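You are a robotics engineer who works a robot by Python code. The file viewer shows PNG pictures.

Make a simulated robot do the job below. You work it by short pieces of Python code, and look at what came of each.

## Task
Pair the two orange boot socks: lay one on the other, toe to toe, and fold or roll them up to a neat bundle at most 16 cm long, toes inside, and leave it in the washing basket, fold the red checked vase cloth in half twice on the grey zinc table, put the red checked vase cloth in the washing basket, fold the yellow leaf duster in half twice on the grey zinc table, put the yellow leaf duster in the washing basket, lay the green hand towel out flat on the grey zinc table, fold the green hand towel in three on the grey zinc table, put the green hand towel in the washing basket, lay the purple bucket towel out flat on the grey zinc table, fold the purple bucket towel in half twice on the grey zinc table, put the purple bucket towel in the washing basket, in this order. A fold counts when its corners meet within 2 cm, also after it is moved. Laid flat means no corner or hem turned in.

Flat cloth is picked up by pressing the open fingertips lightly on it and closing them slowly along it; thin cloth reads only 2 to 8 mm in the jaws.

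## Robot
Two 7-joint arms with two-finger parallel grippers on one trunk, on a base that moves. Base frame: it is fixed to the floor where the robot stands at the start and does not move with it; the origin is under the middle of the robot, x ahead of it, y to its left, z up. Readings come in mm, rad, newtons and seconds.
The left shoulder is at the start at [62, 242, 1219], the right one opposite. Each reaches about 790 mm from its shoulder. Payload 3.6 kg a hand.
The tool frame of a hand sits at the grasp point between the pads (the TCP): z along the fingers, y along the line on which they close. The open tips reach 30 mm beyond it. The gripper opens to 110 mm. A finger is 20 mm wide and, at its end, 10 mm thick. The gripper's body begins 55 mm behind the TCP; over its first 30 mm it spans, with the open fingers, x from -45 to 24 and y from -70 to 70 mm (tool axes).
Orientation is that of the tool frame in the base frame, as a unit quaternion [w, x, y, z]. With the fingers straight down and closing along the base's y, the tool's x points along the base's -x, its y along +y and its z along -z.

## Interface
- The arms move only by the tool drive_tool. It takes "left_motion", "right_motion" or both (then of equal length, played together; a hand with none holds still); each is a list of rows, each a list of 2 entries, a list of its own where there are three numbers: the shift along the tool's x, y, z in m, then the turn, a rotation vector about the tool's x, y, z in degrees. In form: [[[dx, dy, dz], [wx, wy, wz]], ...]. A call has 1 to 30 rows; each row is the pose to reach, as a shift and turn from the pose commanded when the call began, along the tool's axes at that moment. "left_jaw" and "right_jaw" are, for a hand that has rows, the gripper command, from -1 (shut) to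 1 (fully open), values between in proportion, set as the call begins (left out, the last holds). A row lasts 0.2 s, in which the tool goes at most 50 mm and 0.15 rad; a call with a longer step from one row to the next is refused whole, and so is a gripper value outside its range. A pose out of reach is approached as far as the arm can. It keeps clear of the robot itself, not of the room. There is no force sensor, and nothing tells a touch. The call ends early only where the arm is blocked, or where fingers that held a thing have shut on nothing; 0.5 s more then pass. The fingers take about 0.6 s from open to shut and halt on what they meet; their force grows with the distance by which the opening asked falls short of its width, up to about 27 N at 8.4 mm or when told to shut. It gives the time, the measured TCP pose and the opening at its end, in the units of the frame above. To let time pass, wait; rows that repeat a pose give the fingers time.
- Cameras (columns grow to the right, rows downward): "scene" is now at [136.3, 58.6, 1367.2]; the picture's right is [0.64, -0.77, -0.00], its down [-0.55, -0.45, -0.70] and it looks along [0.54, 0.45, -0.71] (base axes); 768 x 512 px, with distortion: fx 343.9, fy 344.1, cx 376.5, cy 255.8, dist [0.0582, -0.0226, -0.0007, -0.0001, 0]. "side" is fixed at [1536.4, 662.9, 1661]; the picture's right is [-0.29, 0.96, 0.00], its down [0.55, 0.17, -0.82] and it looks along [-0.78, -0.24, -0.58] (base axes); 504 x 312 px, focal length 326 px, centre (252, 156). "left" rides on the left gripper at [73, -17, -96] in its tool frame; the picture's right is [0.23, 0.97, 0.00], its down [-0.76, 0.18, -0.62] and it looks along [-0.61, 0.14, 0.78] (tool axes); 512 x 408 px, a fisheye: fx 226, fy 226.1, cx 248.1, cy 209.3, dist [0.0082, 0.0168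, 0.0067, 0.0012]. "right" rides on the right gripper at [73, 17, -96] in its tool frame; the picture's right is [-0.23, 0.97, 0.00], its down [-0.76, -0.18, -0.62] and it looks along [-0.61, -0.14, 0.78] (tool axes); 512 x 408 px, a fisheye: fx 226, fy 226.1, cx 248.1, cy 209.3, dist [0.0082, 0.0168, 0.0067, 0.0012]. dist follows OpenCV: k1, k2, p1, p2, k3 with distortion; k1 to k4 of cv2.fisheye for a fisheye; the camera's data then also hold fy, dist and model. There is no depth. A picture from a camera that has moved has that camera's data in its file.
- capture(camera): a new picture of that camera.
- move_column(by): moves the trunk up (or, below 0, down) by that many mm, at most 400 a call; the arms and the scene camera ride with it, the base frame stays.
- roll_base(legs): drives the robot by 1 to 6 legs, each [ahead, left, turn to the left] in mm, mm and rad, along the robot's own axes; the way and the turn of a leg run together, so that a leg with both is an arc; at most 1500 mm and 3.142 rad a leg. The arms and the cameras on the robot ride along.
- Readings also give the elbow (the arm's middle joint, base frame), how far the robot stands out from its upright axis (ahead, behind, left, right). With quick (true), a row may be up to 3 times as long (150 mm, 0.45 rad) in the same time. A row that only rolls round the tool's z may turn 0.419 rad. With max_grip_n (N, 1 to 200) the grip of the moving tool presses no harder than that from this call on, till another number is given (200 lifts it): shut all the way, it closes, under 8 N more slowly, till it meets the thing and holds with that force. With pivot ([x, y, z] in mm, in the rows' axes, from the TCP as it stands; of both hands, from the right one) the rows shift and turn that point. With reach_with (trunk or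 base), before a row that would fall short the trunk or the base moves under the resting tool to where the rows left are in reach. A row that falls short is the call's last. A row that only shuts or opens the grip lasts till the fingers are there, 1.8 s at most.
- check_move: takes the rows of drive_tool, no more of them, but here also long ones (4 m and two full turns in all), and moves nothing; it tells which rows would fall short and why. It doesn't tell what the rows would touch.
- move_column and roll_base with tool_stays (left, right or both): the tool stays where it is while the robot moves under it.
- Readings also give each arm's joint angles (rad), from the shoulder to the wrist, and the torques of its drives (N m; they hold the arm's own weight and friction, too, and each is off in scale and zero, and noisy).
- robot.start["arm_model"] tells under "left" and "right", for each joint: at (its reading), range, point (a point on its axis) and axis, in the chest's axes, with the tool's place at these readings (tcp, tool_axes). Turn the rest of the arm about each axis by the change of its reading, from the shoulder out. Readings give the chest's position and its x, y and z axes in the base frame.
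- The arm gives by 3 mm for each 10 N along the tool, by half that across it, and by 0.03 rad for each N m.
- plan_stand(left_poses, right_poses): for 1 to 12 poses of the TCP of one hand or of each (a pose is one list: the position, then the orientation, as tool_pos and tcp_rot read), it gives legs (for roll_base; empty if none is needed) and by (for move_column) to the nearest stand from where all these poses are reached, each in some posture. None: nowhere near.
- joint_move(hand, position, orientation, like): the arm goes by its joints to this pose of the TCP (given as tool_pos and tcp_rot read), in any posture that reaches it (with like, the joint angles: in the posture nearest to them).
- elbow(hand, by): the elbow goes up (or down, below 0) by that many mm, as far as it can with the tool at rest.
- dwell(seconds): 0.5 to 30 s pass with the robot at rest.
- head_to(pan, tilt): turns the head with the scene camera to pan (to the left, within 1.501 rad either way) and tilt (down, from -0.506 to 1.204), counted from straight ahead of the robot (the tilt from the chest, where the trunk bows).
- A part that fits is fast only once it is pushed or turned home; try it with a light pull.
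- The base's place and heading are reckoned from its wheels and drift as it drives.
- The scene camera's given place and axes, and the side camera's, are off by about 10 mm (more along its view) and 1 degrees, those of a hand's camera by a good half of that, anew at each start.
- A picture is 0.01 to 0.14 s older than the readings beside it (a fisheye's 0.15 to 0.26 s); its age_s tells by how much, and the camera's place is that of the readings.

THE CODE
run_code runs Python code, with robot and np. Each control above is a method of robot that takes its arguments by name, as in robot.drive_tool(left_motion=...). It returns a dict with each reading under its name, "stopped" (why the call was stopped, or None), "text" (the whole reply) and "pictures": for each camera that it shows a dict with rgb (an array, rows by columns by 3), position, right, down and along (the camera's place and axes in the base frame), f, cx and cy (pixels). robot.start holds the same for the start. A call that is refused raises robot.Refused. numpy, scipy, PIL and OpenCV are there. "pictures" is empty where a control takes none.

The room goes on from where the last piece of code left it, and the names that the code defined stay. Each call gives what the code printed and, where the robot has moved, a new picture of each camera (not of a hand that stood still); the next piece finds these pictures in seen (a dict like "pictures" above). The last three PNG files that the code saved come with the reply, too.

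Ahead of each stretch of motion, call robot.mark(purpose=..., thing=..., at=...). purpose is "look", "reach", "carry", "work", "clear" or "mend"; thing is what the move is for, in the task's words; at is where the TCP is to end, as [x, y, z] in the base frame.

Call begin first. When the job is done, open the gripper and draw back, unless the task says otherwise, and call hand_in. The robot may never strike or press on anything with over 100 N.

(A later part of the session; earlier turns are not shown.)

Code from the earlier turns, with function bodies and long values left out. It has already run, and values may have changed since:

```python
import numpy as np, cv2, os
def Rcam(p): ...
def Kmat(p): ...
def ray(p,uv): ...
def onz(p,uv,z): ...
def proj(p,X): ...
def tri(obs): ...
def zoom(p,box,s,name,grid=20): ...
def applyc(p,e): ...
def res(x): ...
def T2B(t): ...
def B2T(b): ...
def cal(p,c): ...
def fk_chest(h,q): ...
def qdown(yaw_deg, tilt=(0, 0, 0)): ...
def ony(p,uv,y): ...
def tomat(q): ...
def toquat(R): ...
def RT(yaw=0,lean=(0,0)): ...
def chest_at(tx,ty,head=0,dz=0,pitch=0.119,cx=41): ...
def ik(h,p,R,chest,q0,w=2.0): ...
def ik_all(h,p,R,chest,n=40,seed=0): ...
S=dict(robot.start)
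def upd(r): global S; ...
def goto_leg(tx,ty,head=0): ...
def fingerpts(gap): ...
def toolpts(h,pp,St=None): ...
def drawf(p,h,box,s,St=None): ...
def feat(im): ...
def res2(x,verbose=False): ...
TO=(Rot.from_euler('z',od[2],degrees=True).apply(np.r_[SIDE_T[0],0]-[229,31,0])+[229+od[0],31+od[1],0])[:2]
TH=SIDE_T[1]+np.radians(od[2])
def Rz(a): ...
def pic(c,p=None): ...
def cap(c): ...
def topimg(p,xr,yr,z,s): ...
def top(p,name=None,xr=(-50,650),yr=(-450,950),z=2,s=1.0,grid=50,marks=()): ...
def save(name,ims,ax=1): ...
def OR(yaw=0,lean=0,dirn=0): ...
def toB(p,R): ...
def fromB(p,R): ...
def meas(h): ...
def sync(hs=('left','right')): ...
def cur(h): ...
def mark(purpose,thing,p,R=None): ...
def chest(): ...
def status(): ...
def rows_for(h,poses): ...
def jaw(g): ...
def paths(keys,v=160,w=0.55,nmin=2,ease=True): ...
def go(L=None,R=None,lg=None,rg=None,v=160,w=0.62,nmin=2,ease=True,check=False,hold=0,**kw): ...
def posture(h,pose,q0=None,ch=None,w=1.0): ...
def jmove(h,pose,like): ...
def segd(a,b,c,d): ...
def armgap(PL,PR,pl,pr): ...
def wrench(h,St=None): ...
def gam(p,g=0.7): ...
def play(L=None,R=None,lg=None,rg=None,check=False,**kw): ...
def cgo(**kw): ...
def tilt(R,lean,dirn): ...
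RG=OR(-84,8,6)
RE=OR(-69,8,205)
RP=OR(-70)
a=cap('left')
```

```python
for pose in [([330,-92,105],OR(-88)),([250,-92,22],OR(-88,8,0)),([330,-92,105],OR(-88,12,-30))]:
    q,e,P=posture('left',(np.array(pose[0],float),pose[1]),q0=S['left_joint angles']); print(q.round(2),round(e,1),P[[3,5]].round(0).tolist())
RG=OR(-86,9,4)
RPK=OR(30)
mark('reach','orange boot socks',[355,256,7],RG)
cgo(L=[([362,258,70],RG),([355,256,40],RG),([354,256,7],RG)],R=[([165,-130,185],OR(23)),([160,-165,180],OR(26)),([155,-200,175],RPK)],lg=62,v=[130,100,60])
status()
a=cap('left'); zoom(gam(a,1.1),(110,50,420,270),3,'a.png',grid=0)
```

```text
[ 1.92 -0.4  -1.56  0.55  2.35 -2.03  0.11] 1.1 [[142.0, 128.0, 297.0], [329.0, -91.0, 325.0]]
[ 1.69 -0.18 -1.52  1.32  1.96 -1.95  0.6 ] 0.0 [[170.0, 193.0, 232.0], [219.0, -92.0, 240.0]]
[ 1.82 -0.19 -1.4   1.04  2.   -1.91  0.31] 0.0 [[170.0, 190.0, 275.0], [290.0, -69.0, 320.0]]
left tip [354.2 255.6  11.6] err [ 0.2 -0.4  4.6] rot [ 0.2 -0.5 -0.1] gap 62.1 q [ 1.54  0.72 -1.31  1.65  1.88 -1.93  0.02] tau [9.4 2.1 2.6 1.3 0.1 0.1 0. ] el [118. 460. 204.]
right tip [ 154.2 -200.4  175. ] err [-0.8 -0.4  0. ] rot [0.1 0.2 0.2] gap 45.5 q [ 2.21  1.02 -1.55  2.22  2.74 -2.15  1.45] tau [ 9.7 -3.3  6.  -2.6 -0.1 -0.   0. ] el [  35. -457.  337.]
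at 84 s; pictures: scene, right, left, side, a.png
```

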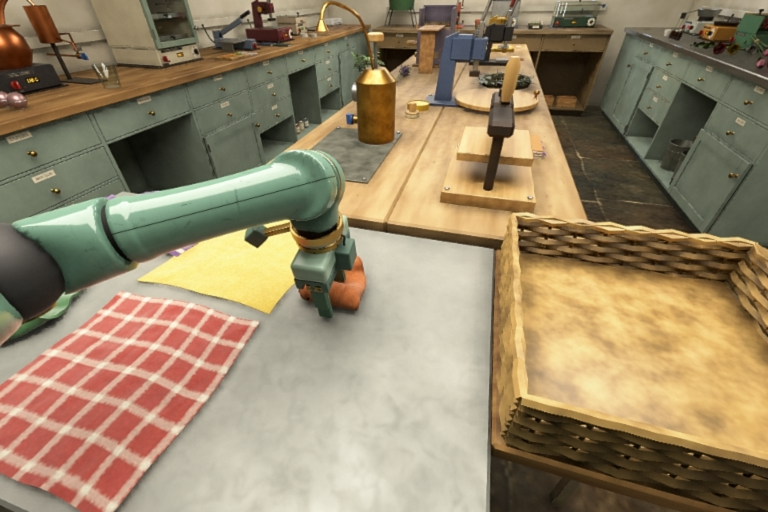

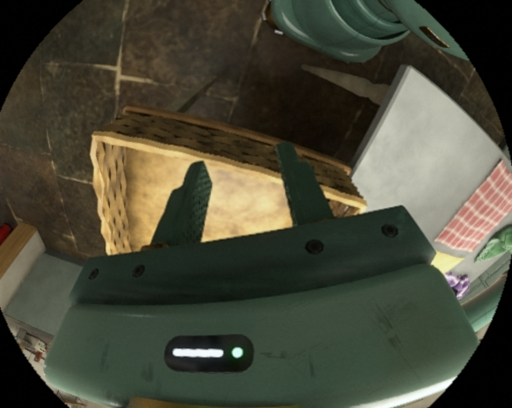

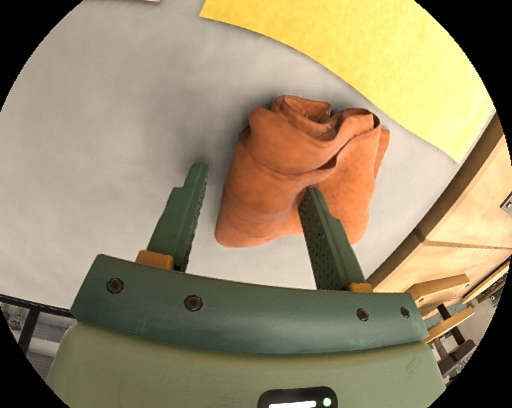

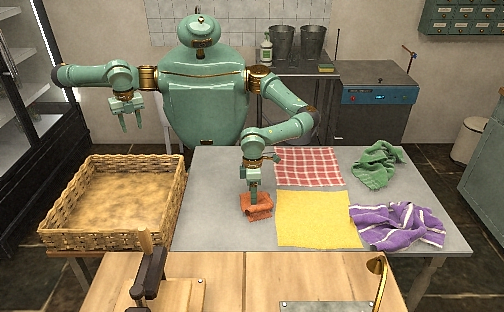

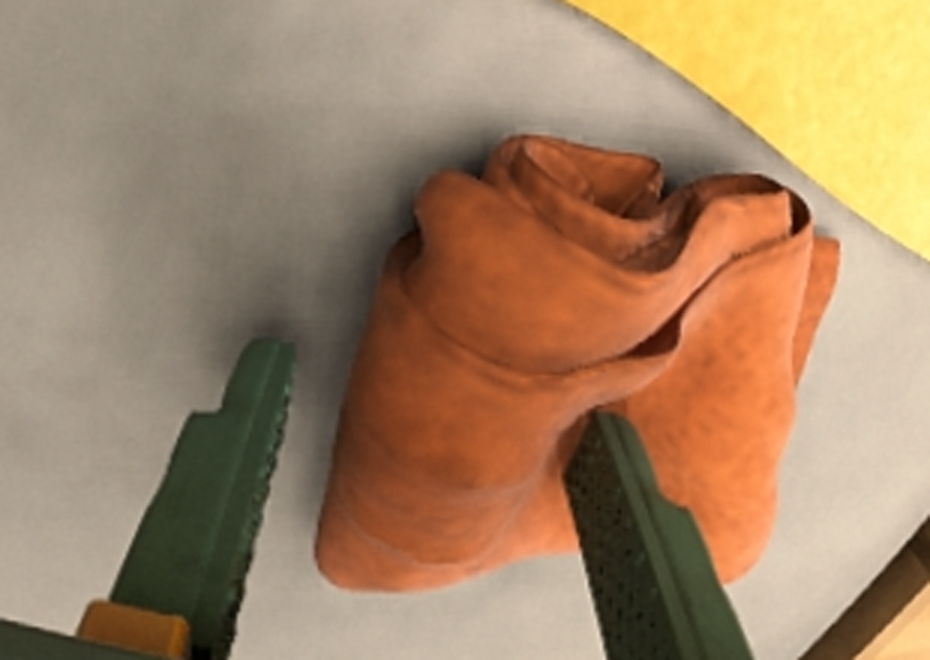

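```python
play(L=[([354,256,8.5],RG)]*3,lg=0)
print(S['left_finger_gap'])
assert S['left_finger_gap']>4
RB=OR(-90,22,-15)
mark('carry','orange boot socks',[258,-92,24],OR(-90,6,0))
cgo(L=[([358,254,60],RG),([350,190,170],OR(-87,12,0)),([335,30,200],OR(-90,18,-10)),([335,-92,160],RB)],
    R=[([153,-215,175],RPK),([150,-240,175],RPK),([147,-265,175],RPK),([145,-280,175],RPK)],v=[90,170,200,170])
status()
a=cap('left'); zoom(gam(a,1.1),(110,50,420,270),3,'a.png',grid=0)
zoom(gam(cap('side'),1.1),(60,100,260,250),5,'b.png',grid=0)
```

```text
16.6
left tip [335.  -92.3 159.9] err [ 0.  -0.3 -0.1] rot [-0.   0.  -0.2] gap 14.6 q [ 1.92 -0.16 -1.39  1.18  1.93 -1.93  0.38] tau [14.   1.2  4.2  0.3 -0.4  0.1  0. ] el [169. 200. 306.]
right tip [ 145.6 -280.3  175. ] err [ 0.6 -0.3  0. ] rot [0.2 0.3 0.2] gap 45.5 q [ 2.24  1.28 -1.57  2.22  2.81 -2.32  1.31] tau [ 7.6 -4.7  6.3 -2.2 -0.2  0.1 -0. ] el [ -28. -495.  309.]
at 92 s; pictures: scene, right, left, side, a.png, b.png
```

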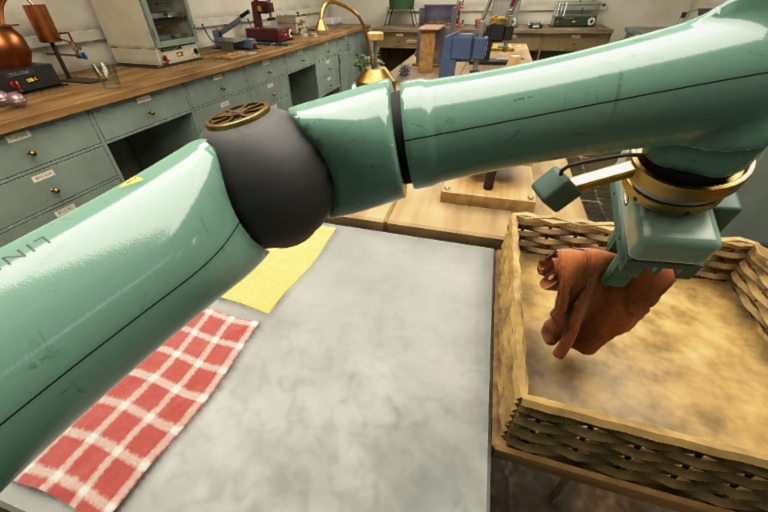

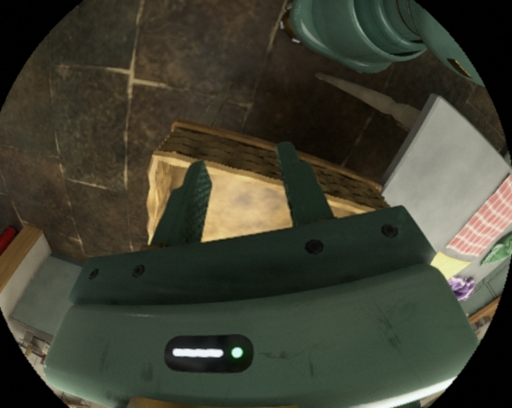

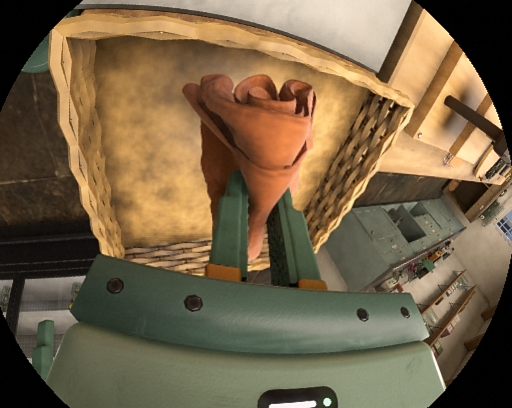

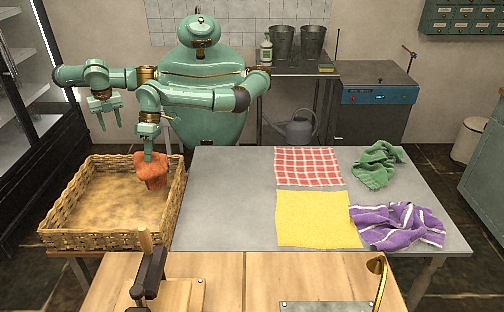

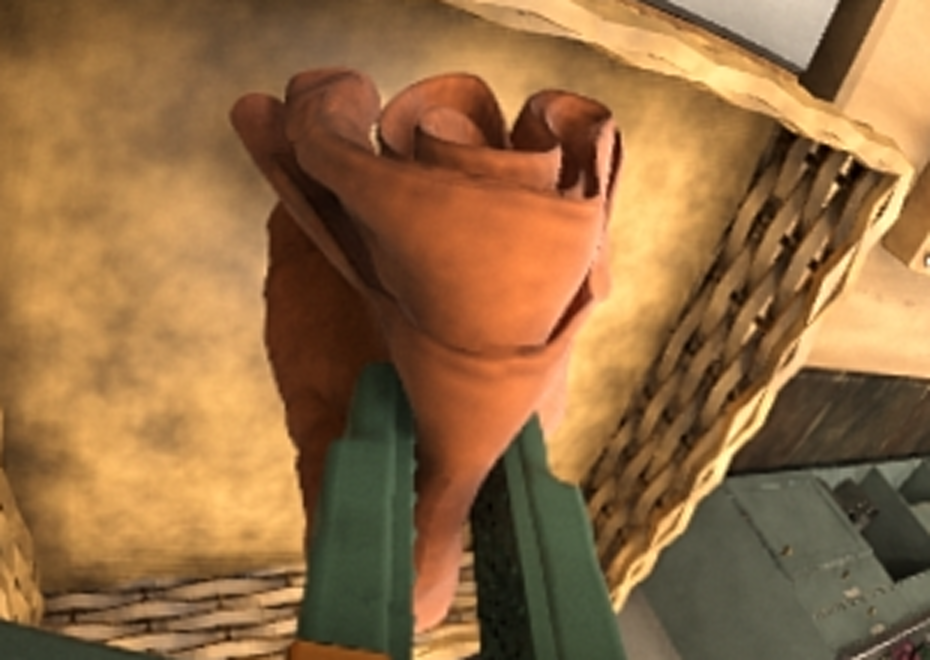

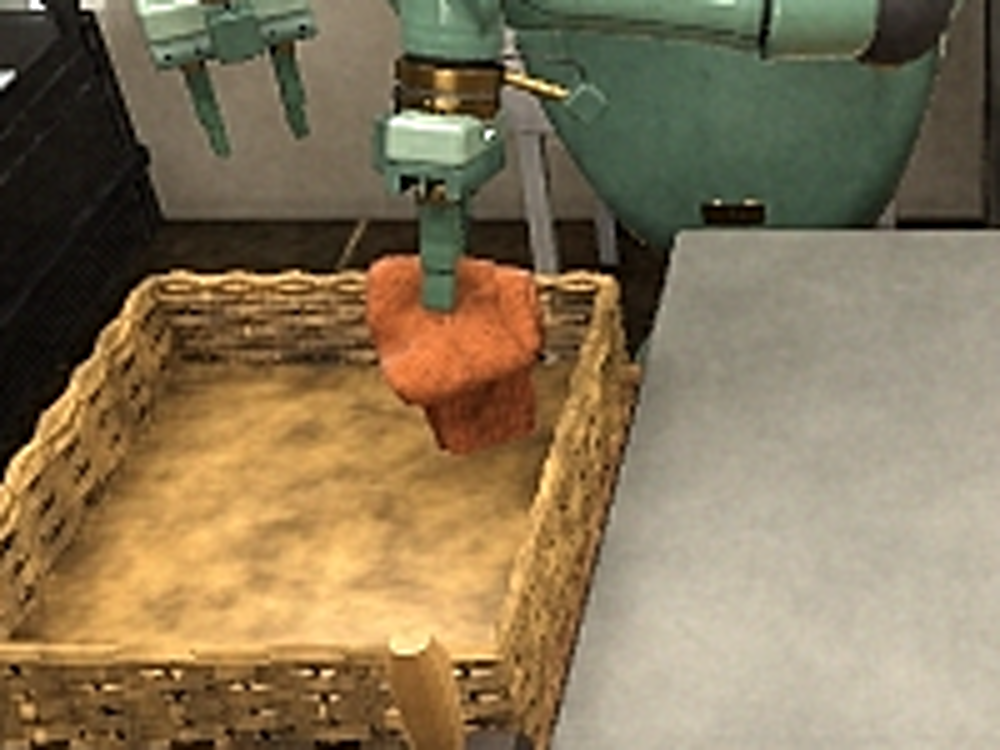

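```python
cgo(L=[([345,-100,118],RB),([314,-100,88],OR(-90,20,-10)),([280,-100,55],OR(-90,14,-5)),([256,-100,26],OR(-90,8,0))],v=[110,90,90,70])
status()
a=cap('left'); zoom(gam(a,1.1),(110,30,420,270),3,'a.png',grid=0)
zoom(gam(cap('side'),1.1),(60,100,260,250),5,'b.png',grid=0)
```

```text
left tip [256.6 -99.9  27.3] err [0.6 0.1 1.3] rot [-0.  -0.4 -0. ] gap 14.6 q [ 1.73 -0.21 -1.54  1.26  1.98 -1.92  0.52] tau [11.9 -0.6  4.   1.6  0.2  0.2  0.1] el [168. 184. 242.]
right tip [ 145.  -280.7  174.6] err [ 0.  -0.7 -0.4] rot [0.2 0.3 0.2] gap 45.5 q [ 2.24  1.28 -1.57  2.22  2.8  -2.32  1.31] tau [ 6.9 -4.1  6.2 -2.4 -0.2  0.  -0. ] el [ -30. -496.  310.]
at 96 s; pictures: scene, left, side, a.png, b.png
```

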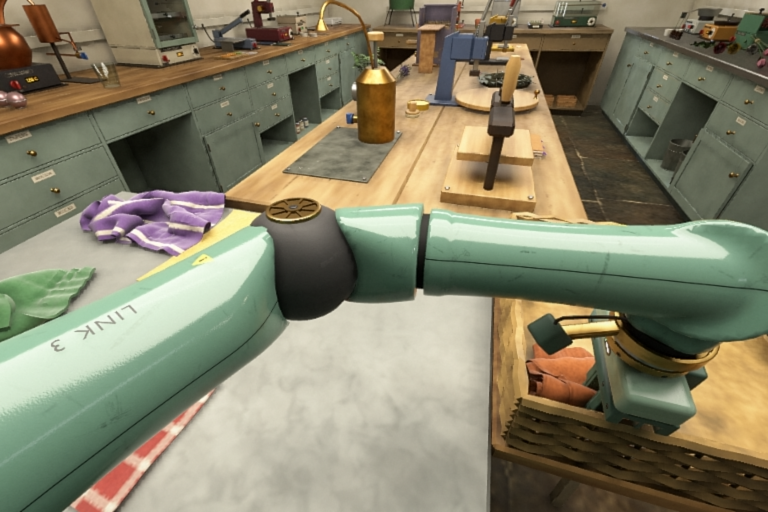

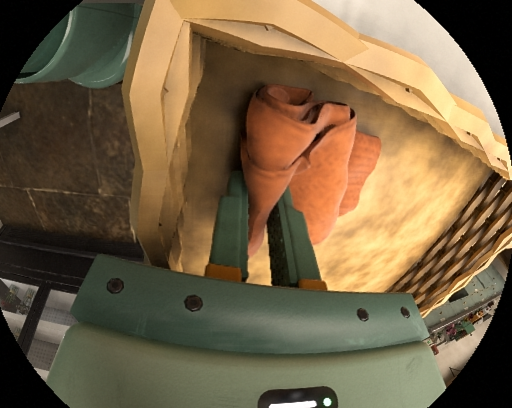

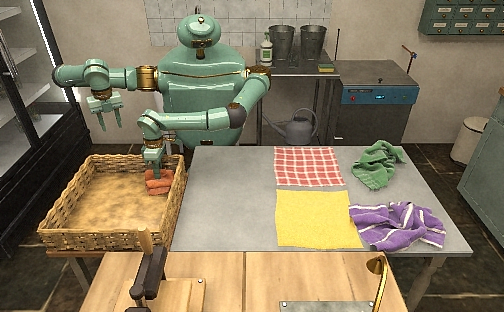

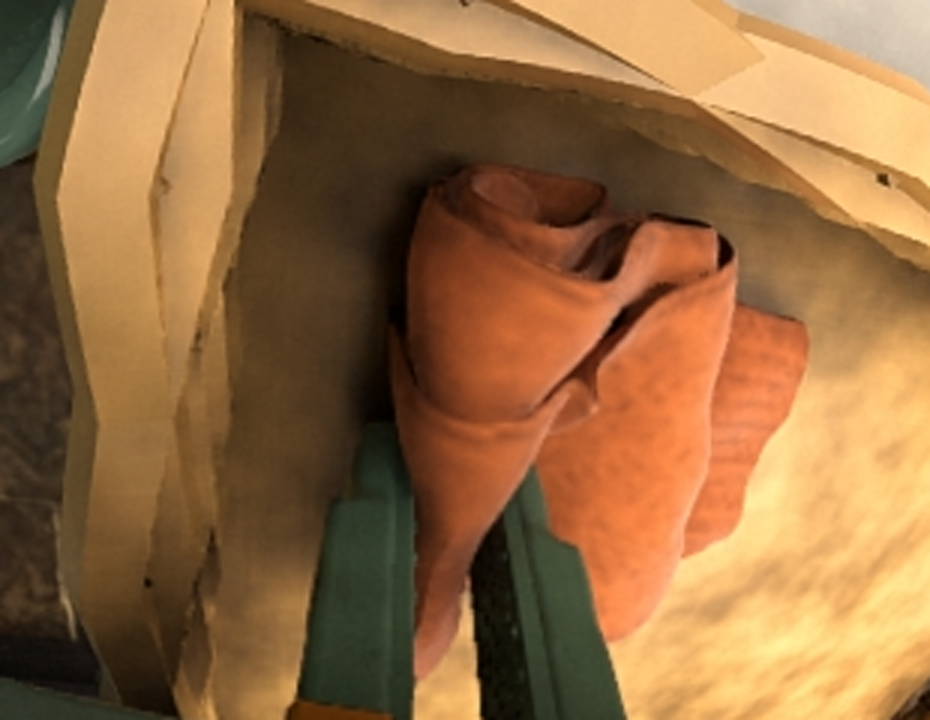

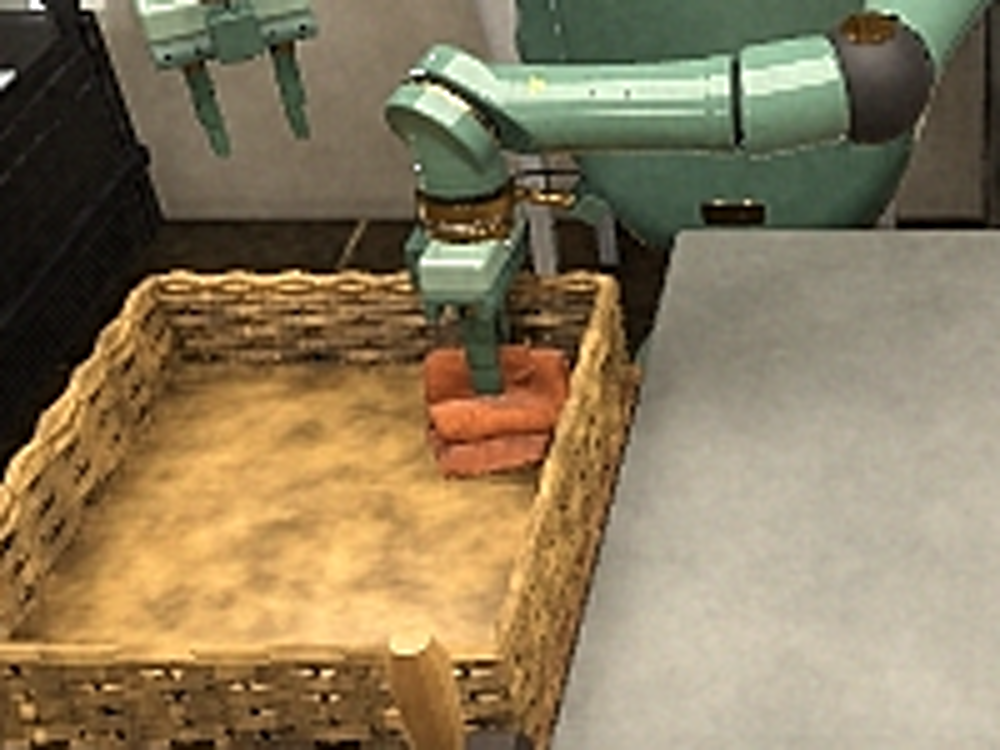

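```python
mark('clear','orange boot socks',[200,130,170],OR(-60))
play(L=[([258,-100,31],OR(-90,5,0))],lg=40)
cgo(L=[([256,-100,75],OR(-90,2,0)),([250,-70,150],OR(-88)),([200,130,175],OR(-60))],v=[90,170,220])
status()
zoom(gam(cap('scene'),1.1),(480,270,700,450),4,'a.png',grid=0)
zoom(gam(cap('side'),1.1),(110,140,200,220),8,'b.png',grid=0)
zoom(gam(cap('left'),1.1),(100,100,420,330),3,'c.png',grid=0)
```

```text
left tip [199.9 130.2 175.5] err [-0.1  0.2  0.5] rot [-0.3  0.2 -0.2] gap 39.5 q [ 2.15  0.53 -1.54  1.94  2.63 -2.03  1.06] tau [12.   0.2  4.1 -2.8  0.   0.  -0. ] el [135. 410. 361.]
right tip [ 145.4 -280.7  174.5] err [ 0.4 -0.7 -0.5] rot [0.2 0.3 0.2] gap 45.5 q [ 2.24  1.28 -1.57  2.22  2.81 -2.32  1.31] tau [ 8.  -4.6  6.4 -2.3 -0.1 -0.  -0. ] el [ -30. -496.  310.]
at 100 s; pictures: scene, left, side, a.png, b.png, c.png
```

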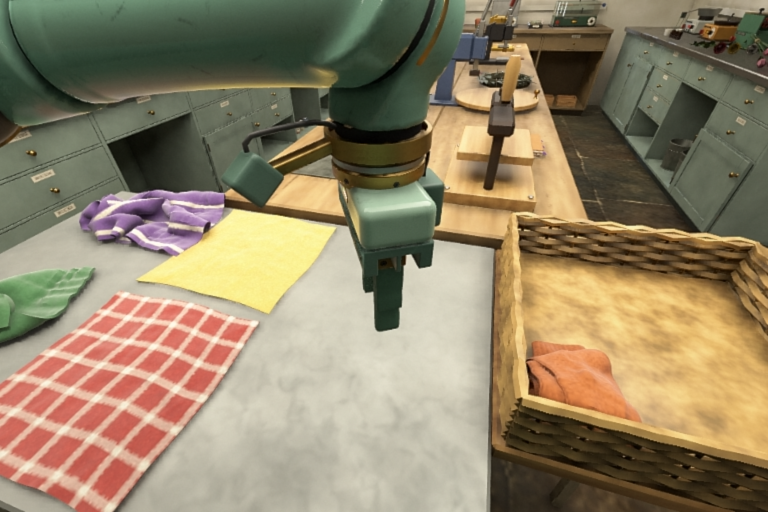

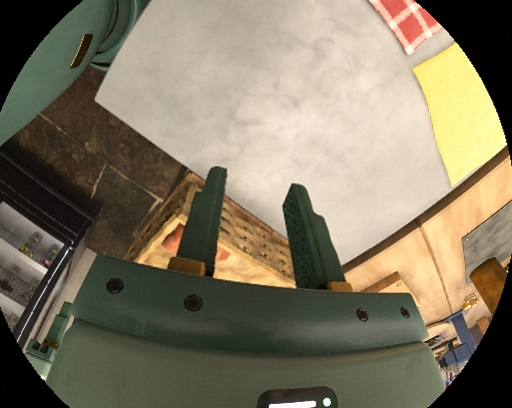

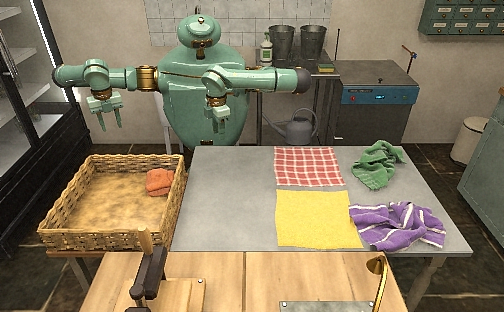

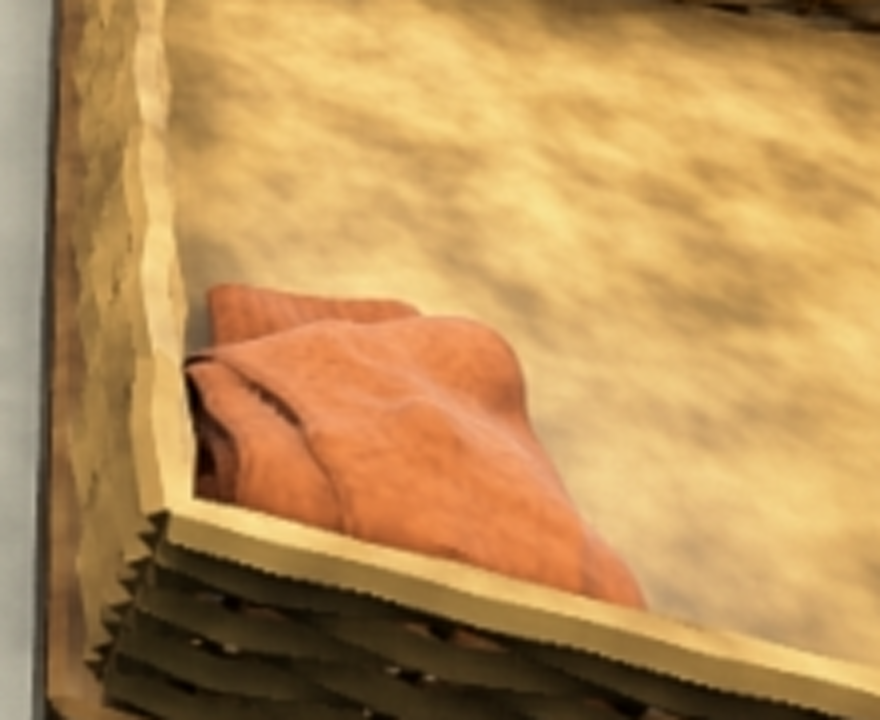

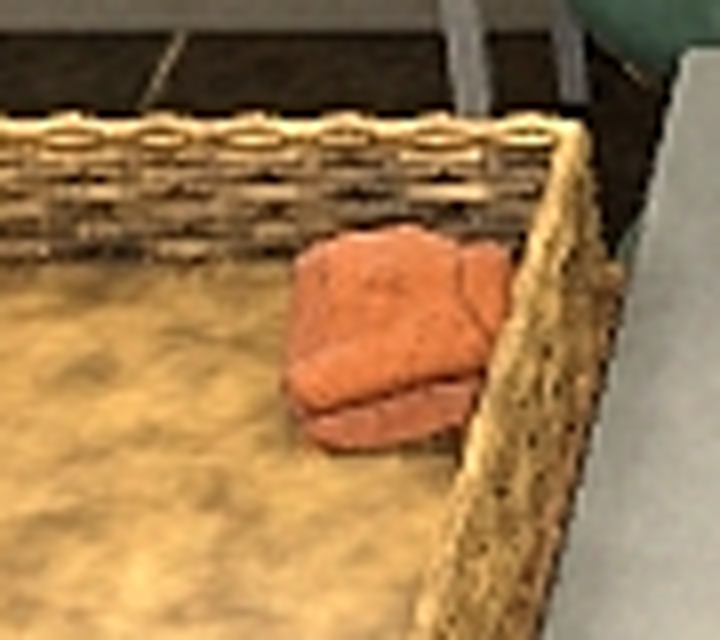

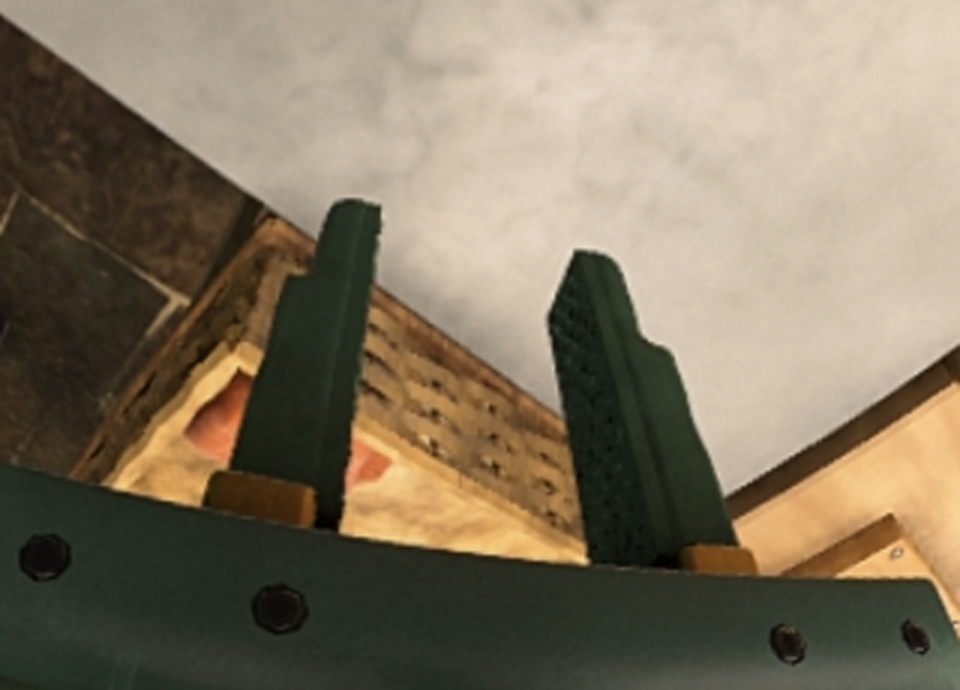

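```python
def reach_margin(h,pose,st,sx=99,sz=258):
    x,y,hd=st; a=np.radians(hd); sg=1 if h=='left' else -1
    p,R=pose; w=np.array(p,float)-220*R[:,2]
    d=Rz(-a)@(w-[x,y,0])-[sx,sg*242,sz]; d[1]*=sg
    D=np.linalg.norm(d)
    if D>600: return 600-D-10
    off=np.degrees(np.arccos(np.clip((313**2+D*D-289**2)/(2*313*D),-1,1)))-5
    inward=np.degrees(np.arcsin(-d[1]/D))
    return min(590-D,D-245,(23-(inward-off))*6)
def best_stand(poses,xs,ys,hs,n=5,**kw):
    out=[]
    for x in xs:
        for y in ys:
            for hd in hs: out.append((round(min(reach_margin(h,p,(x,y,hd),**kw) for h,p in poses),1),x,y,hd))
    out.sort(reverse=True); return out[:n]
f1=[('left',([28,590,0],OR(-90))),('right',([28,358,0],OR(90))),('left',([262,590,10],OR(-90,22,180))),('right',([262,358,10],OR(90,22,180)))]
for far in('left','right'):
  near='left' if far=='right' else 'right'
  for y0,y1,dr in((588,357,90),(357,588,-90)):
    f2=[(near,([157,y0,0],OR(0,18,0))),(far,([265,y0,0],OR(180,5,180))),(near,([157,y1,10],tilt(OR(0,18,0),20,dr))),(far,([265,y1,10],tilt(OR(180,5,180),20,dr)))]
    print(far,y0,'both',best_stand(f1+f2,range(-340,-220,15),range(280,700,15),range(-35,36,5),2),'f2 only',best_stand(f2,range(-320,-220,15),range(280,700,15),(-30,-20,-10,0,10,20,30),2))
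print(best_stand(f1,range(-340,-220,10),[474],[0]))
```

```text
left 588 both [(np.float64(-12.8), -250, 355, 15), (np.float64(-12.9), -265, 370, 10)] f2 only [(np.float64(-1.0), -230, 625, -30), (np.float64(-10.1), -245, 280, 0)]
left 357 both [(np.float64(-10.7), -295, 355, 5), (np.float64(-10.9), -235, 655, -20)] f2 only [(np.float64(-10.3), -320, 475, -20), (np.float64(-10.5), -230, 310, 10)]
right 588 both [(np.float64(-5.6), -235, 280, 25), (np.float64(-10.2), -295, 610, -10)] f2 only [(np.float64(-10.6), -275, 580, 0), (np.float64(-10.8), -260, 625, -10)]
right 357 both [(np.float64(-10.1), -250, 595, -15), (np.float64(-11.7), -280, 670, -5)] f2 only [(np.float64(-5.5), -230, 325, 30), (np.float64(-9.0), -245, 325, 30)]
[(np.float64(19.1), -300, 474, 0), (np.float64(18.8), -310, 474, 0), (np.float64(10.5), -290, 474, 0), (np.float64(9.0), -320, 474, 0), (np.float64(2.0), -280, 474, 0)]
at 100 s; pictures: none, as the robot has not moved
```

```python
f1=[('left',([262,590,0],OR(-90))),('right',([262,358,0],OR(90))),('left',([28,590,10],OR(-90,22,0))),('right',([28,358,10],OR(90,22,0)))]
for far in('left','right'):
  near='left' if far=='right' else 'right'
  for y0,y1,dr in((588,357,90),(357,588,-90)):
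    f2=[(near,([27,y0,0],OR(0,15,0))),(far,([133,y0,0],OR(180,8,180))),(near,([27,y1,10],tilt(OR(0,15,0),18,dr))),(far,([133,y1,10],tilt(OR(180,8,180),18,dr)))]
    print(far,y0,'both',best_stand(f1+f2,range(-440,-220,15),range(280,700,15),range(-35,36,5),2),'f2 only',best_stand(f2,range(-440,-220,15),range(200,760,15),(-45,-30,-20,-10,0,10,20,30,45),2))
print(best_stand(f1,range(-440,-220,10),[474],[0]))
```

```text
left 588 both [(np.float64(-0.4), -230, 685, -35), (np.float64(-2.7), -245, 685, -35)] f2 only [(np.float64(34.2), -245, 710, -45), (np.float64(30.8), -230, 725, -45)]
left 357 both [(np.float64(8.2), -290, 670, -25), (np.float64(7.0), -305, 670, -25)] f2 only [(np.float64(12.3), -260, 710, -30), (np.float64(11.7), -245, 710, -30)]
right 588 both [(np.float64(3.7), -305, 280, 25), (np.float64(2.7), -290, 280, 25)] f2 only [(np.float64(16.5), -290, 245, 30), (np.float64(16.4), -275, 245, 30)]
right 357 both [(np.float64(-10.0), -320, 310, 25), (np.float64(-10.8), -335, 370, 15)] f2 only [(np.float64(36.1), -245, 230, 45), (np.float64(32.3), -230, 230, 45)]
[(np.float64(21.6), -390, 474, 0), (np.float64(18.0), -380, 474, 0), (np.float64(11.8), -400, 474, 0), (np.float64(9.4), -370, 474, 0), (np.float64(2.1), -410, 474, 0)]
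at 100 s; pictures: none, as the robot has not moved
```

```python
def rebase(legs,**kw):
    r=upd(robot.roll_base(legs=legs,**kw)); sync(); return r
def base_T():
    x,y,h=S['robot x, y, heading']; t=Rz(-TH)@[x-TO[0],y-TO[1],0]; return np.array([t[0],t[1],np.degrees(h-TH)]).round(1)
mark('reach','red checked vase cloth',[31,592,60])
rebase([goto_leg(-300,474)])
upd(robot.head_to(pan=0.0,tilt=0.7))
print(base_T()); status()
save('c.png',[top(cap(c),xr=(-30,600),yr=(250,700),s=1.1,z=1) for c in('scene','left','side')])
```

```text
[-303.7  457.    -0.6]
left tip [124.9 548.6 174.9] err [0.  0.5 0. ] rot [0. 0. 0.] gap 39.5 q [ 2.15  0.53 -1.54  1.94  2.63 -2.03  1.06] tau [11.8  0.4  4.3 -2.4 -0.   0.1  0.1] el [ 60. 829. 361.]
right tip [ 68.5 138.2 174.4] err [0.  0.5 0.1] rot [0. 0. 0.] gap 45.5 q [ 2.24  1.28 -1.57  2.22  2.81 -2.32  1.31] tau [ 7.6 -4.2  6.4 -2.5 -0.2  0.   0. ] el [-107.  -77.  310.]
at 104 s; pictures: scene, right, left, side, c.png
```

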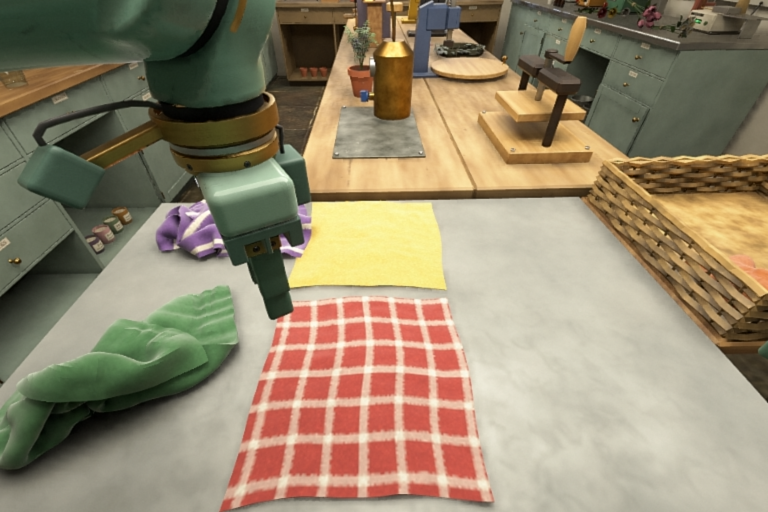

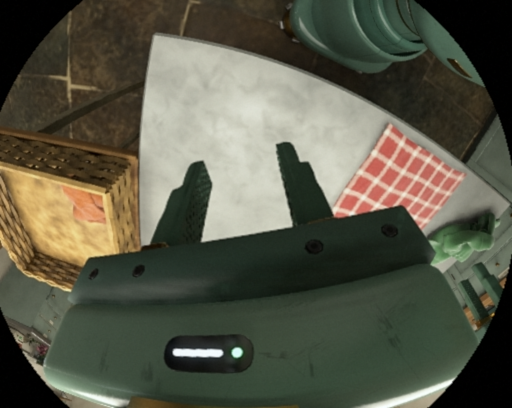

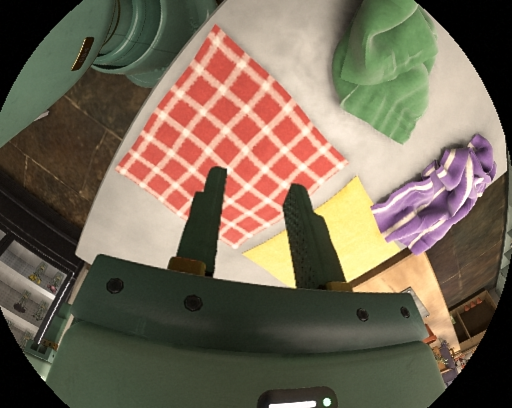

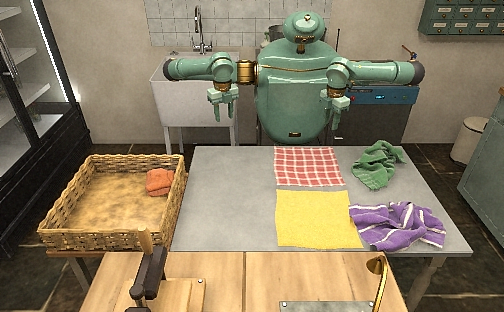

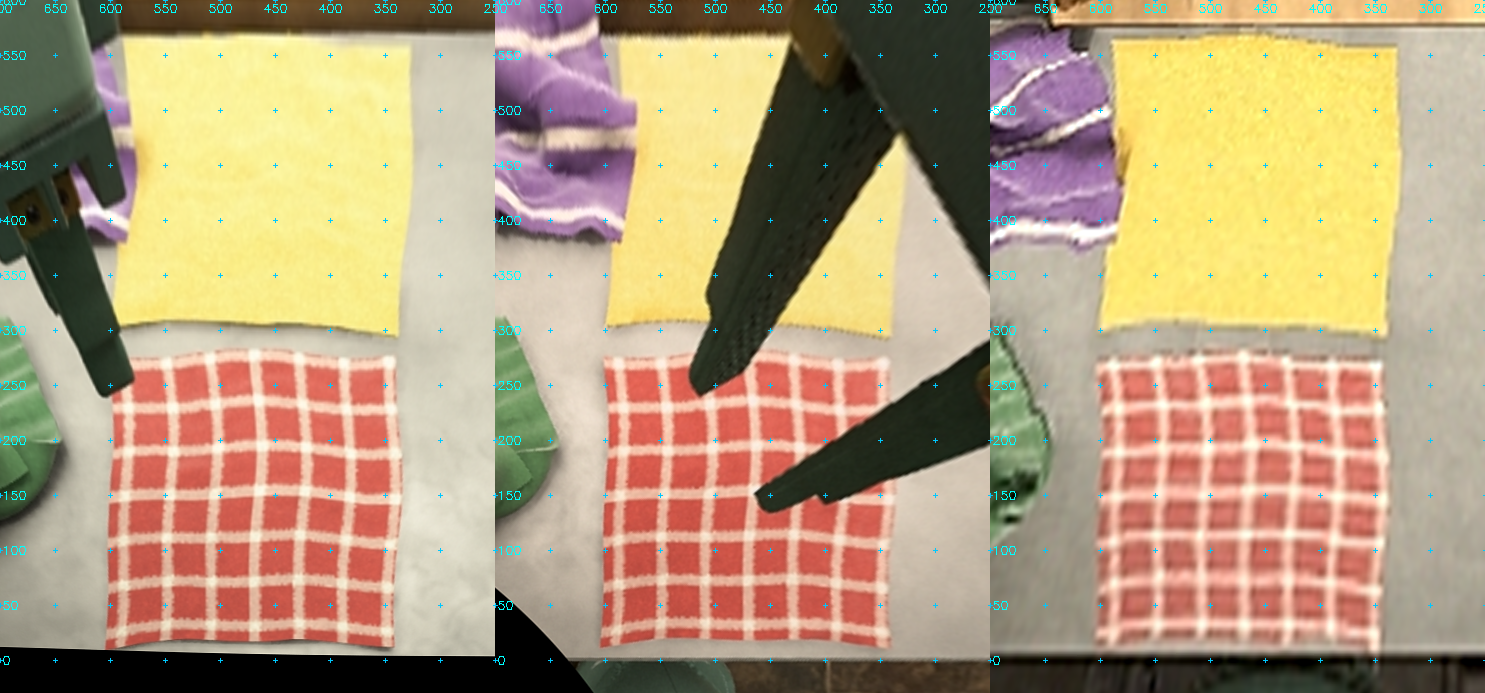

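```python
RLf=OR(-90); RRf=OR(90)
cgo(L=[([50,590,75],OR(-84)),([30,592,22],RLf)],R=[([34,340,75],OR(80)),([30,354,22],RRf)],lg=24,rg=24,v=[200,90])
status()
def tipsq(h,pose=None,gap=None,z=None):
    p,R=pose or meas(h); gap=S[h+'_finger_gap'] if gap is None else gap; o=[]
    for sg in(1,-1): o.append(np.array([p+R@np.array([x,sg*(gap/2+y),0]) for x,y in((10,0),(10,10),(-10,10),(-10,0))]))
    return o
def local(p,c,half=60,s=4,z=1,hands=(),g=1.0,grid=20,marks=()):
    xr=(c[0]-half,c[0]+half); yr=(c[1]-half,c[1]+half); im=top(gam(p,g) if g!=1 else p,xr=xr,yr=yr,s=s,z=z,grid=grid,marks=marks)
    for h in hands:
        for q in tipsq(h): cv2.polylines(im,[np.c_[(yr[1]-q[:,1])*s,(xr[1]-q[:,0])*s].round().astype(np.int32)],True,(0,0,255),1)
    return im
save('a.png',[local(cap('left'),(40,590),hands=['left']),local(cap('right'),(40,360),hands=['right'])])
```

```text
left tip [ 30.3 592.6  21.7] err [ 0.3  0.6 -0.3] rot [ 0.  -0.  -0.1] gap 23.1 q [ 1.7   0.72 -1.54  2.46  2.14 -1.95  0.8 ] tau [9.8 1.1 3.4 0.5 0.  0.2 0. ] el [ 49. 881. 236.]
right tip [ 30.2 354.9  22. ] err [0.2 0.9 0. ] rot [0.2 0.1 0.1] gap 24.2 q [ 1.65  0.58 -1.5   2.38  2.16 -2.02  0.89] tau [11.   0.5  6.3  0.2 -0.2  0.1  0. ] el [ 64.  67. 222.]
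at 107 s; pictures: scene, right, left, side, a.png
```

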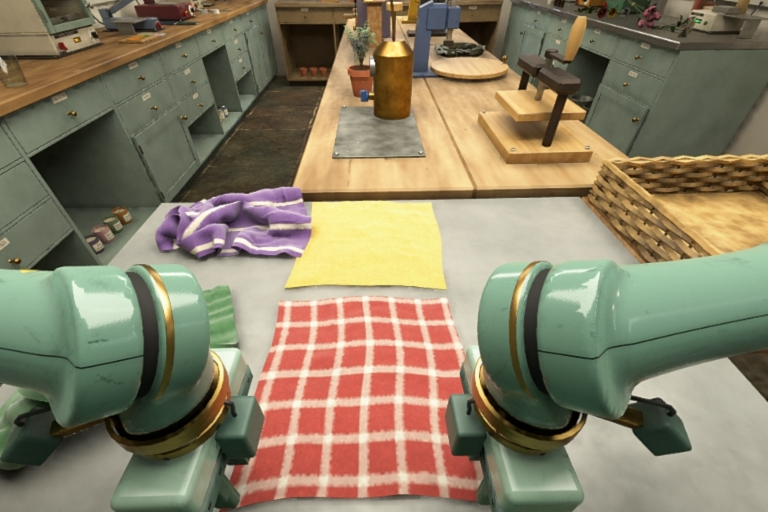

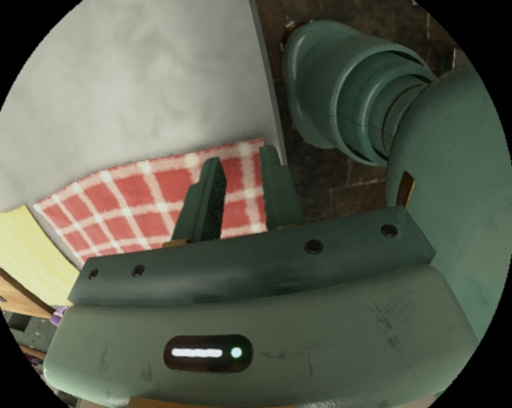

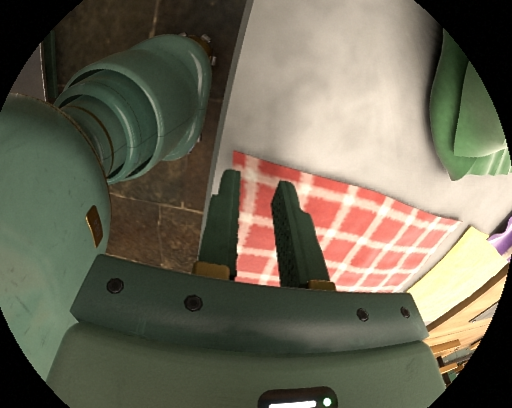

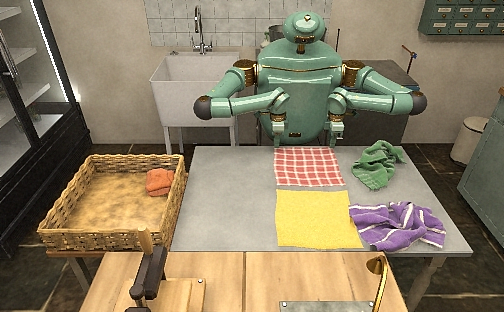

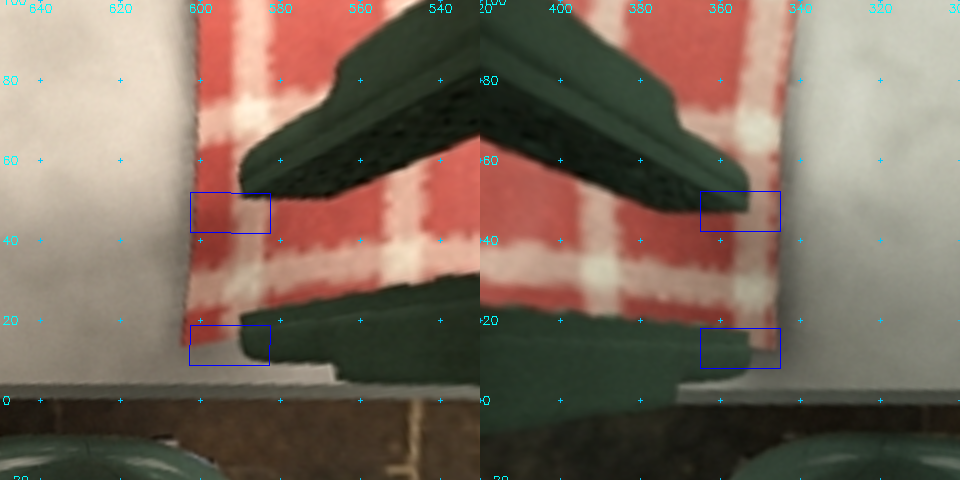

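```python
def press(targets,want=1.3,tries=3,v=45,**kw):
    """targets: hand->(xy,z0,R). go down, then trim so that each arm gives by about `want` mm"""
    Z={h:t[1] for h,t in targets.items()}
    def P(h): return [(np.r_[targets[h][0],Z[h]],targets[h][2])] if h in targets else None
    go(L=P('left'),R=P('right'),v=v,**kw)
    for i in range(tries):
        e={h:meas(h)[0][2]-Z[h] for h in Z}; print('z',{h:round(Z[h],1) for h in Z},'give',{h:round(e[h],1) for h in e})
        ch=False
        for h in Z:
            if e[h]<0.7: Z[h]-=(want-max(e[h],0))+0.3; ch=True
            elif e[h]>want+1.8: Z[h]+=e[h]-want; ch=True
        if not ch or i==tries-1: break
        play(L=P('left'),R=P('right'))
press({'left':([31,593],1.0,RLf),'right':([30,356],-0.5,RRf)})
play(L=[cur('left')]*2,R=[cur('right')]*2,lg=0,rg=0)
status()
a=cap('left'); b=cap('right')
def crop(p,box,s,g=1.0):
    x0,y0,x1,y1=box; return cv2.resize(np.ascontiguousarray(gam(p,g)['rgb'][y0:y1,x0:x1]),None,fx=s,fy=s,interpolation=cv2.INTER_CUBIC)
save('a.png',[crop(a,(200,120,330,240),5),crop(b,(170,100,300,220),5)])
```

```text
z {'left': 1.0, 'right': -0.5} give {'left': np.float64(1.1), 'right': np.float64(2.0)}
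left tip [ 30.9 593.    2.1] err [-0.1  0.   1.1] rot [-0.1 -0.2 -0.1] gap 0.0 q [ 1.64  0.73 -1.57  2.45  2.05 -1.94  0.79] tau [9.1 1.  2.8 1.4 0.  0.1 0.1] el [ 46. 882. 220.]
right tip [ 29.7 357.3   1.5] err [-0.3  1.3  2. ] rot [ 0.2 -0.3 -0.2] gap 1.8 q [ 1.6   0.57 -1.53  2.38  2.08 -2.01  0.89] tau [ 9.1  0.1  4.9  0.6 -0.   0.2 -0. ] el [ 64.  70. 206.]
at 114 s; pictures: scene, right, left, side, a.png
```

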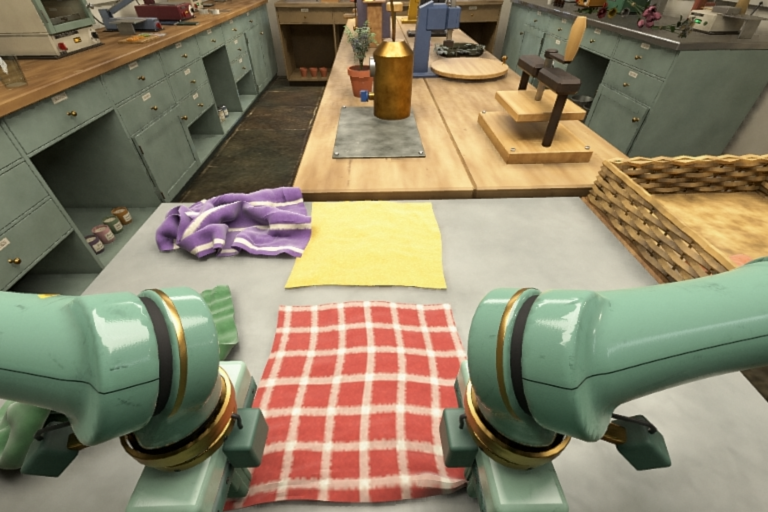

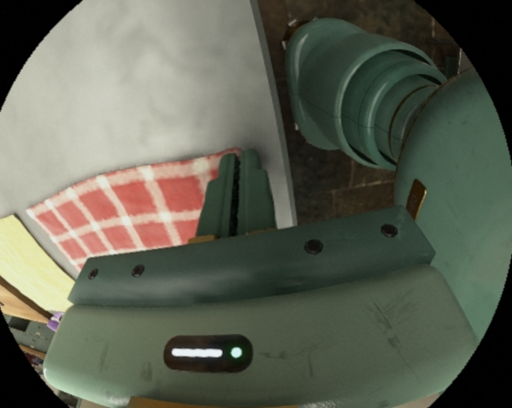

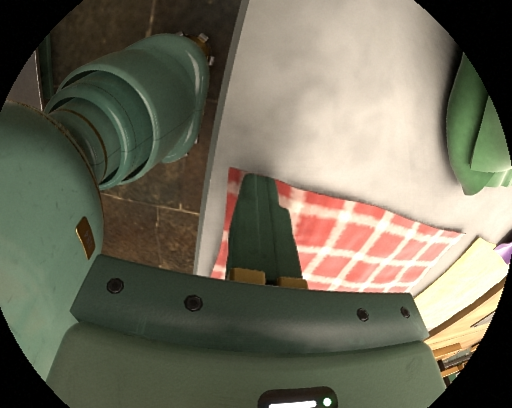

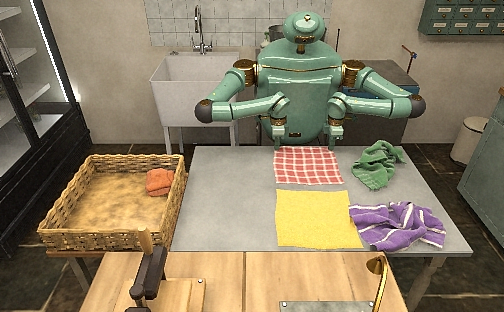

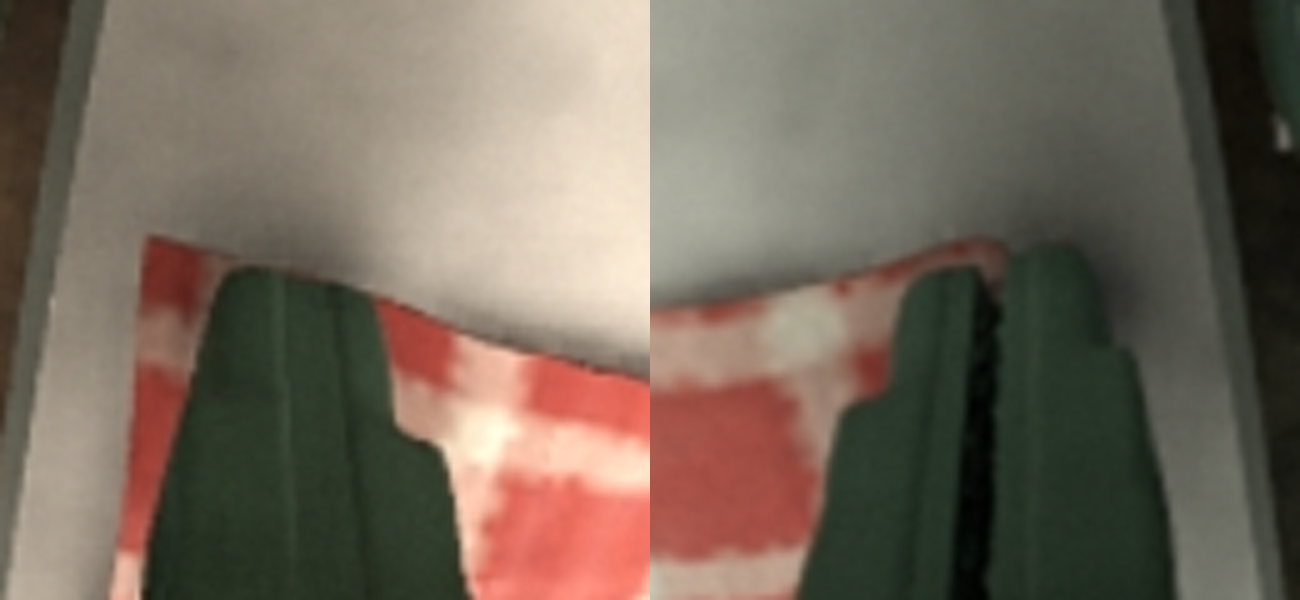

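```python
print(onz(a,[(229.3,166.8)],1).round(1))
c=onz(a,[(229.3,166.8)],1)[0]
mark('mend','red checked vase cloth',[c[0]+20,c[1]-11,0])
RL1=OR(-90,2,0)
play(L=[([30,593,9],RLf)])
play(L=[([c[0]+20,c[1]-11,7],RL1)],lg=26)
press({'left':([c[0]+20,c[1]-11],0.0,RL1)},want=2.2)
a0=cap('left')
play(L=[cur('left')]*2,lg=0)
status()
a=cap('left')
save('a.png',[crop(a0,(200,120,330,240),5),crop(a,(200,120,330,240),5)])
```

```text
[[ 13.9 602.6   1. ]]
z {'left': 0.0} give {'left': np.float64(2.5)}
left tip [ 33.4 592.2   2.1] err [-0.5  0.6  2.1] rot [-0.2  0.1 -0.1] gap 0.0 q [ 1.64  0.72 -1.57  2.46  2.03 -1.94  0.8 ] tau [ 8.7  1.   2.8  1.  -0.2 -0.   0.1] el [ 47. 882. 221.]
right tip [ 29.6 357.2   1.6] err [-0.4  1.2  2.1] rot [ 0.2 -0.3 -0.2] gap 1.8 q [ 1.6   0.57 -1.53  2.38  2.08 -2.01  0.89] tau [ 9.5 -0.1  5.1  0.4  0.   0.1 -0. ] el [ 63.  70. 206.]
at 121 s; pictures: scene, side, a.png
```

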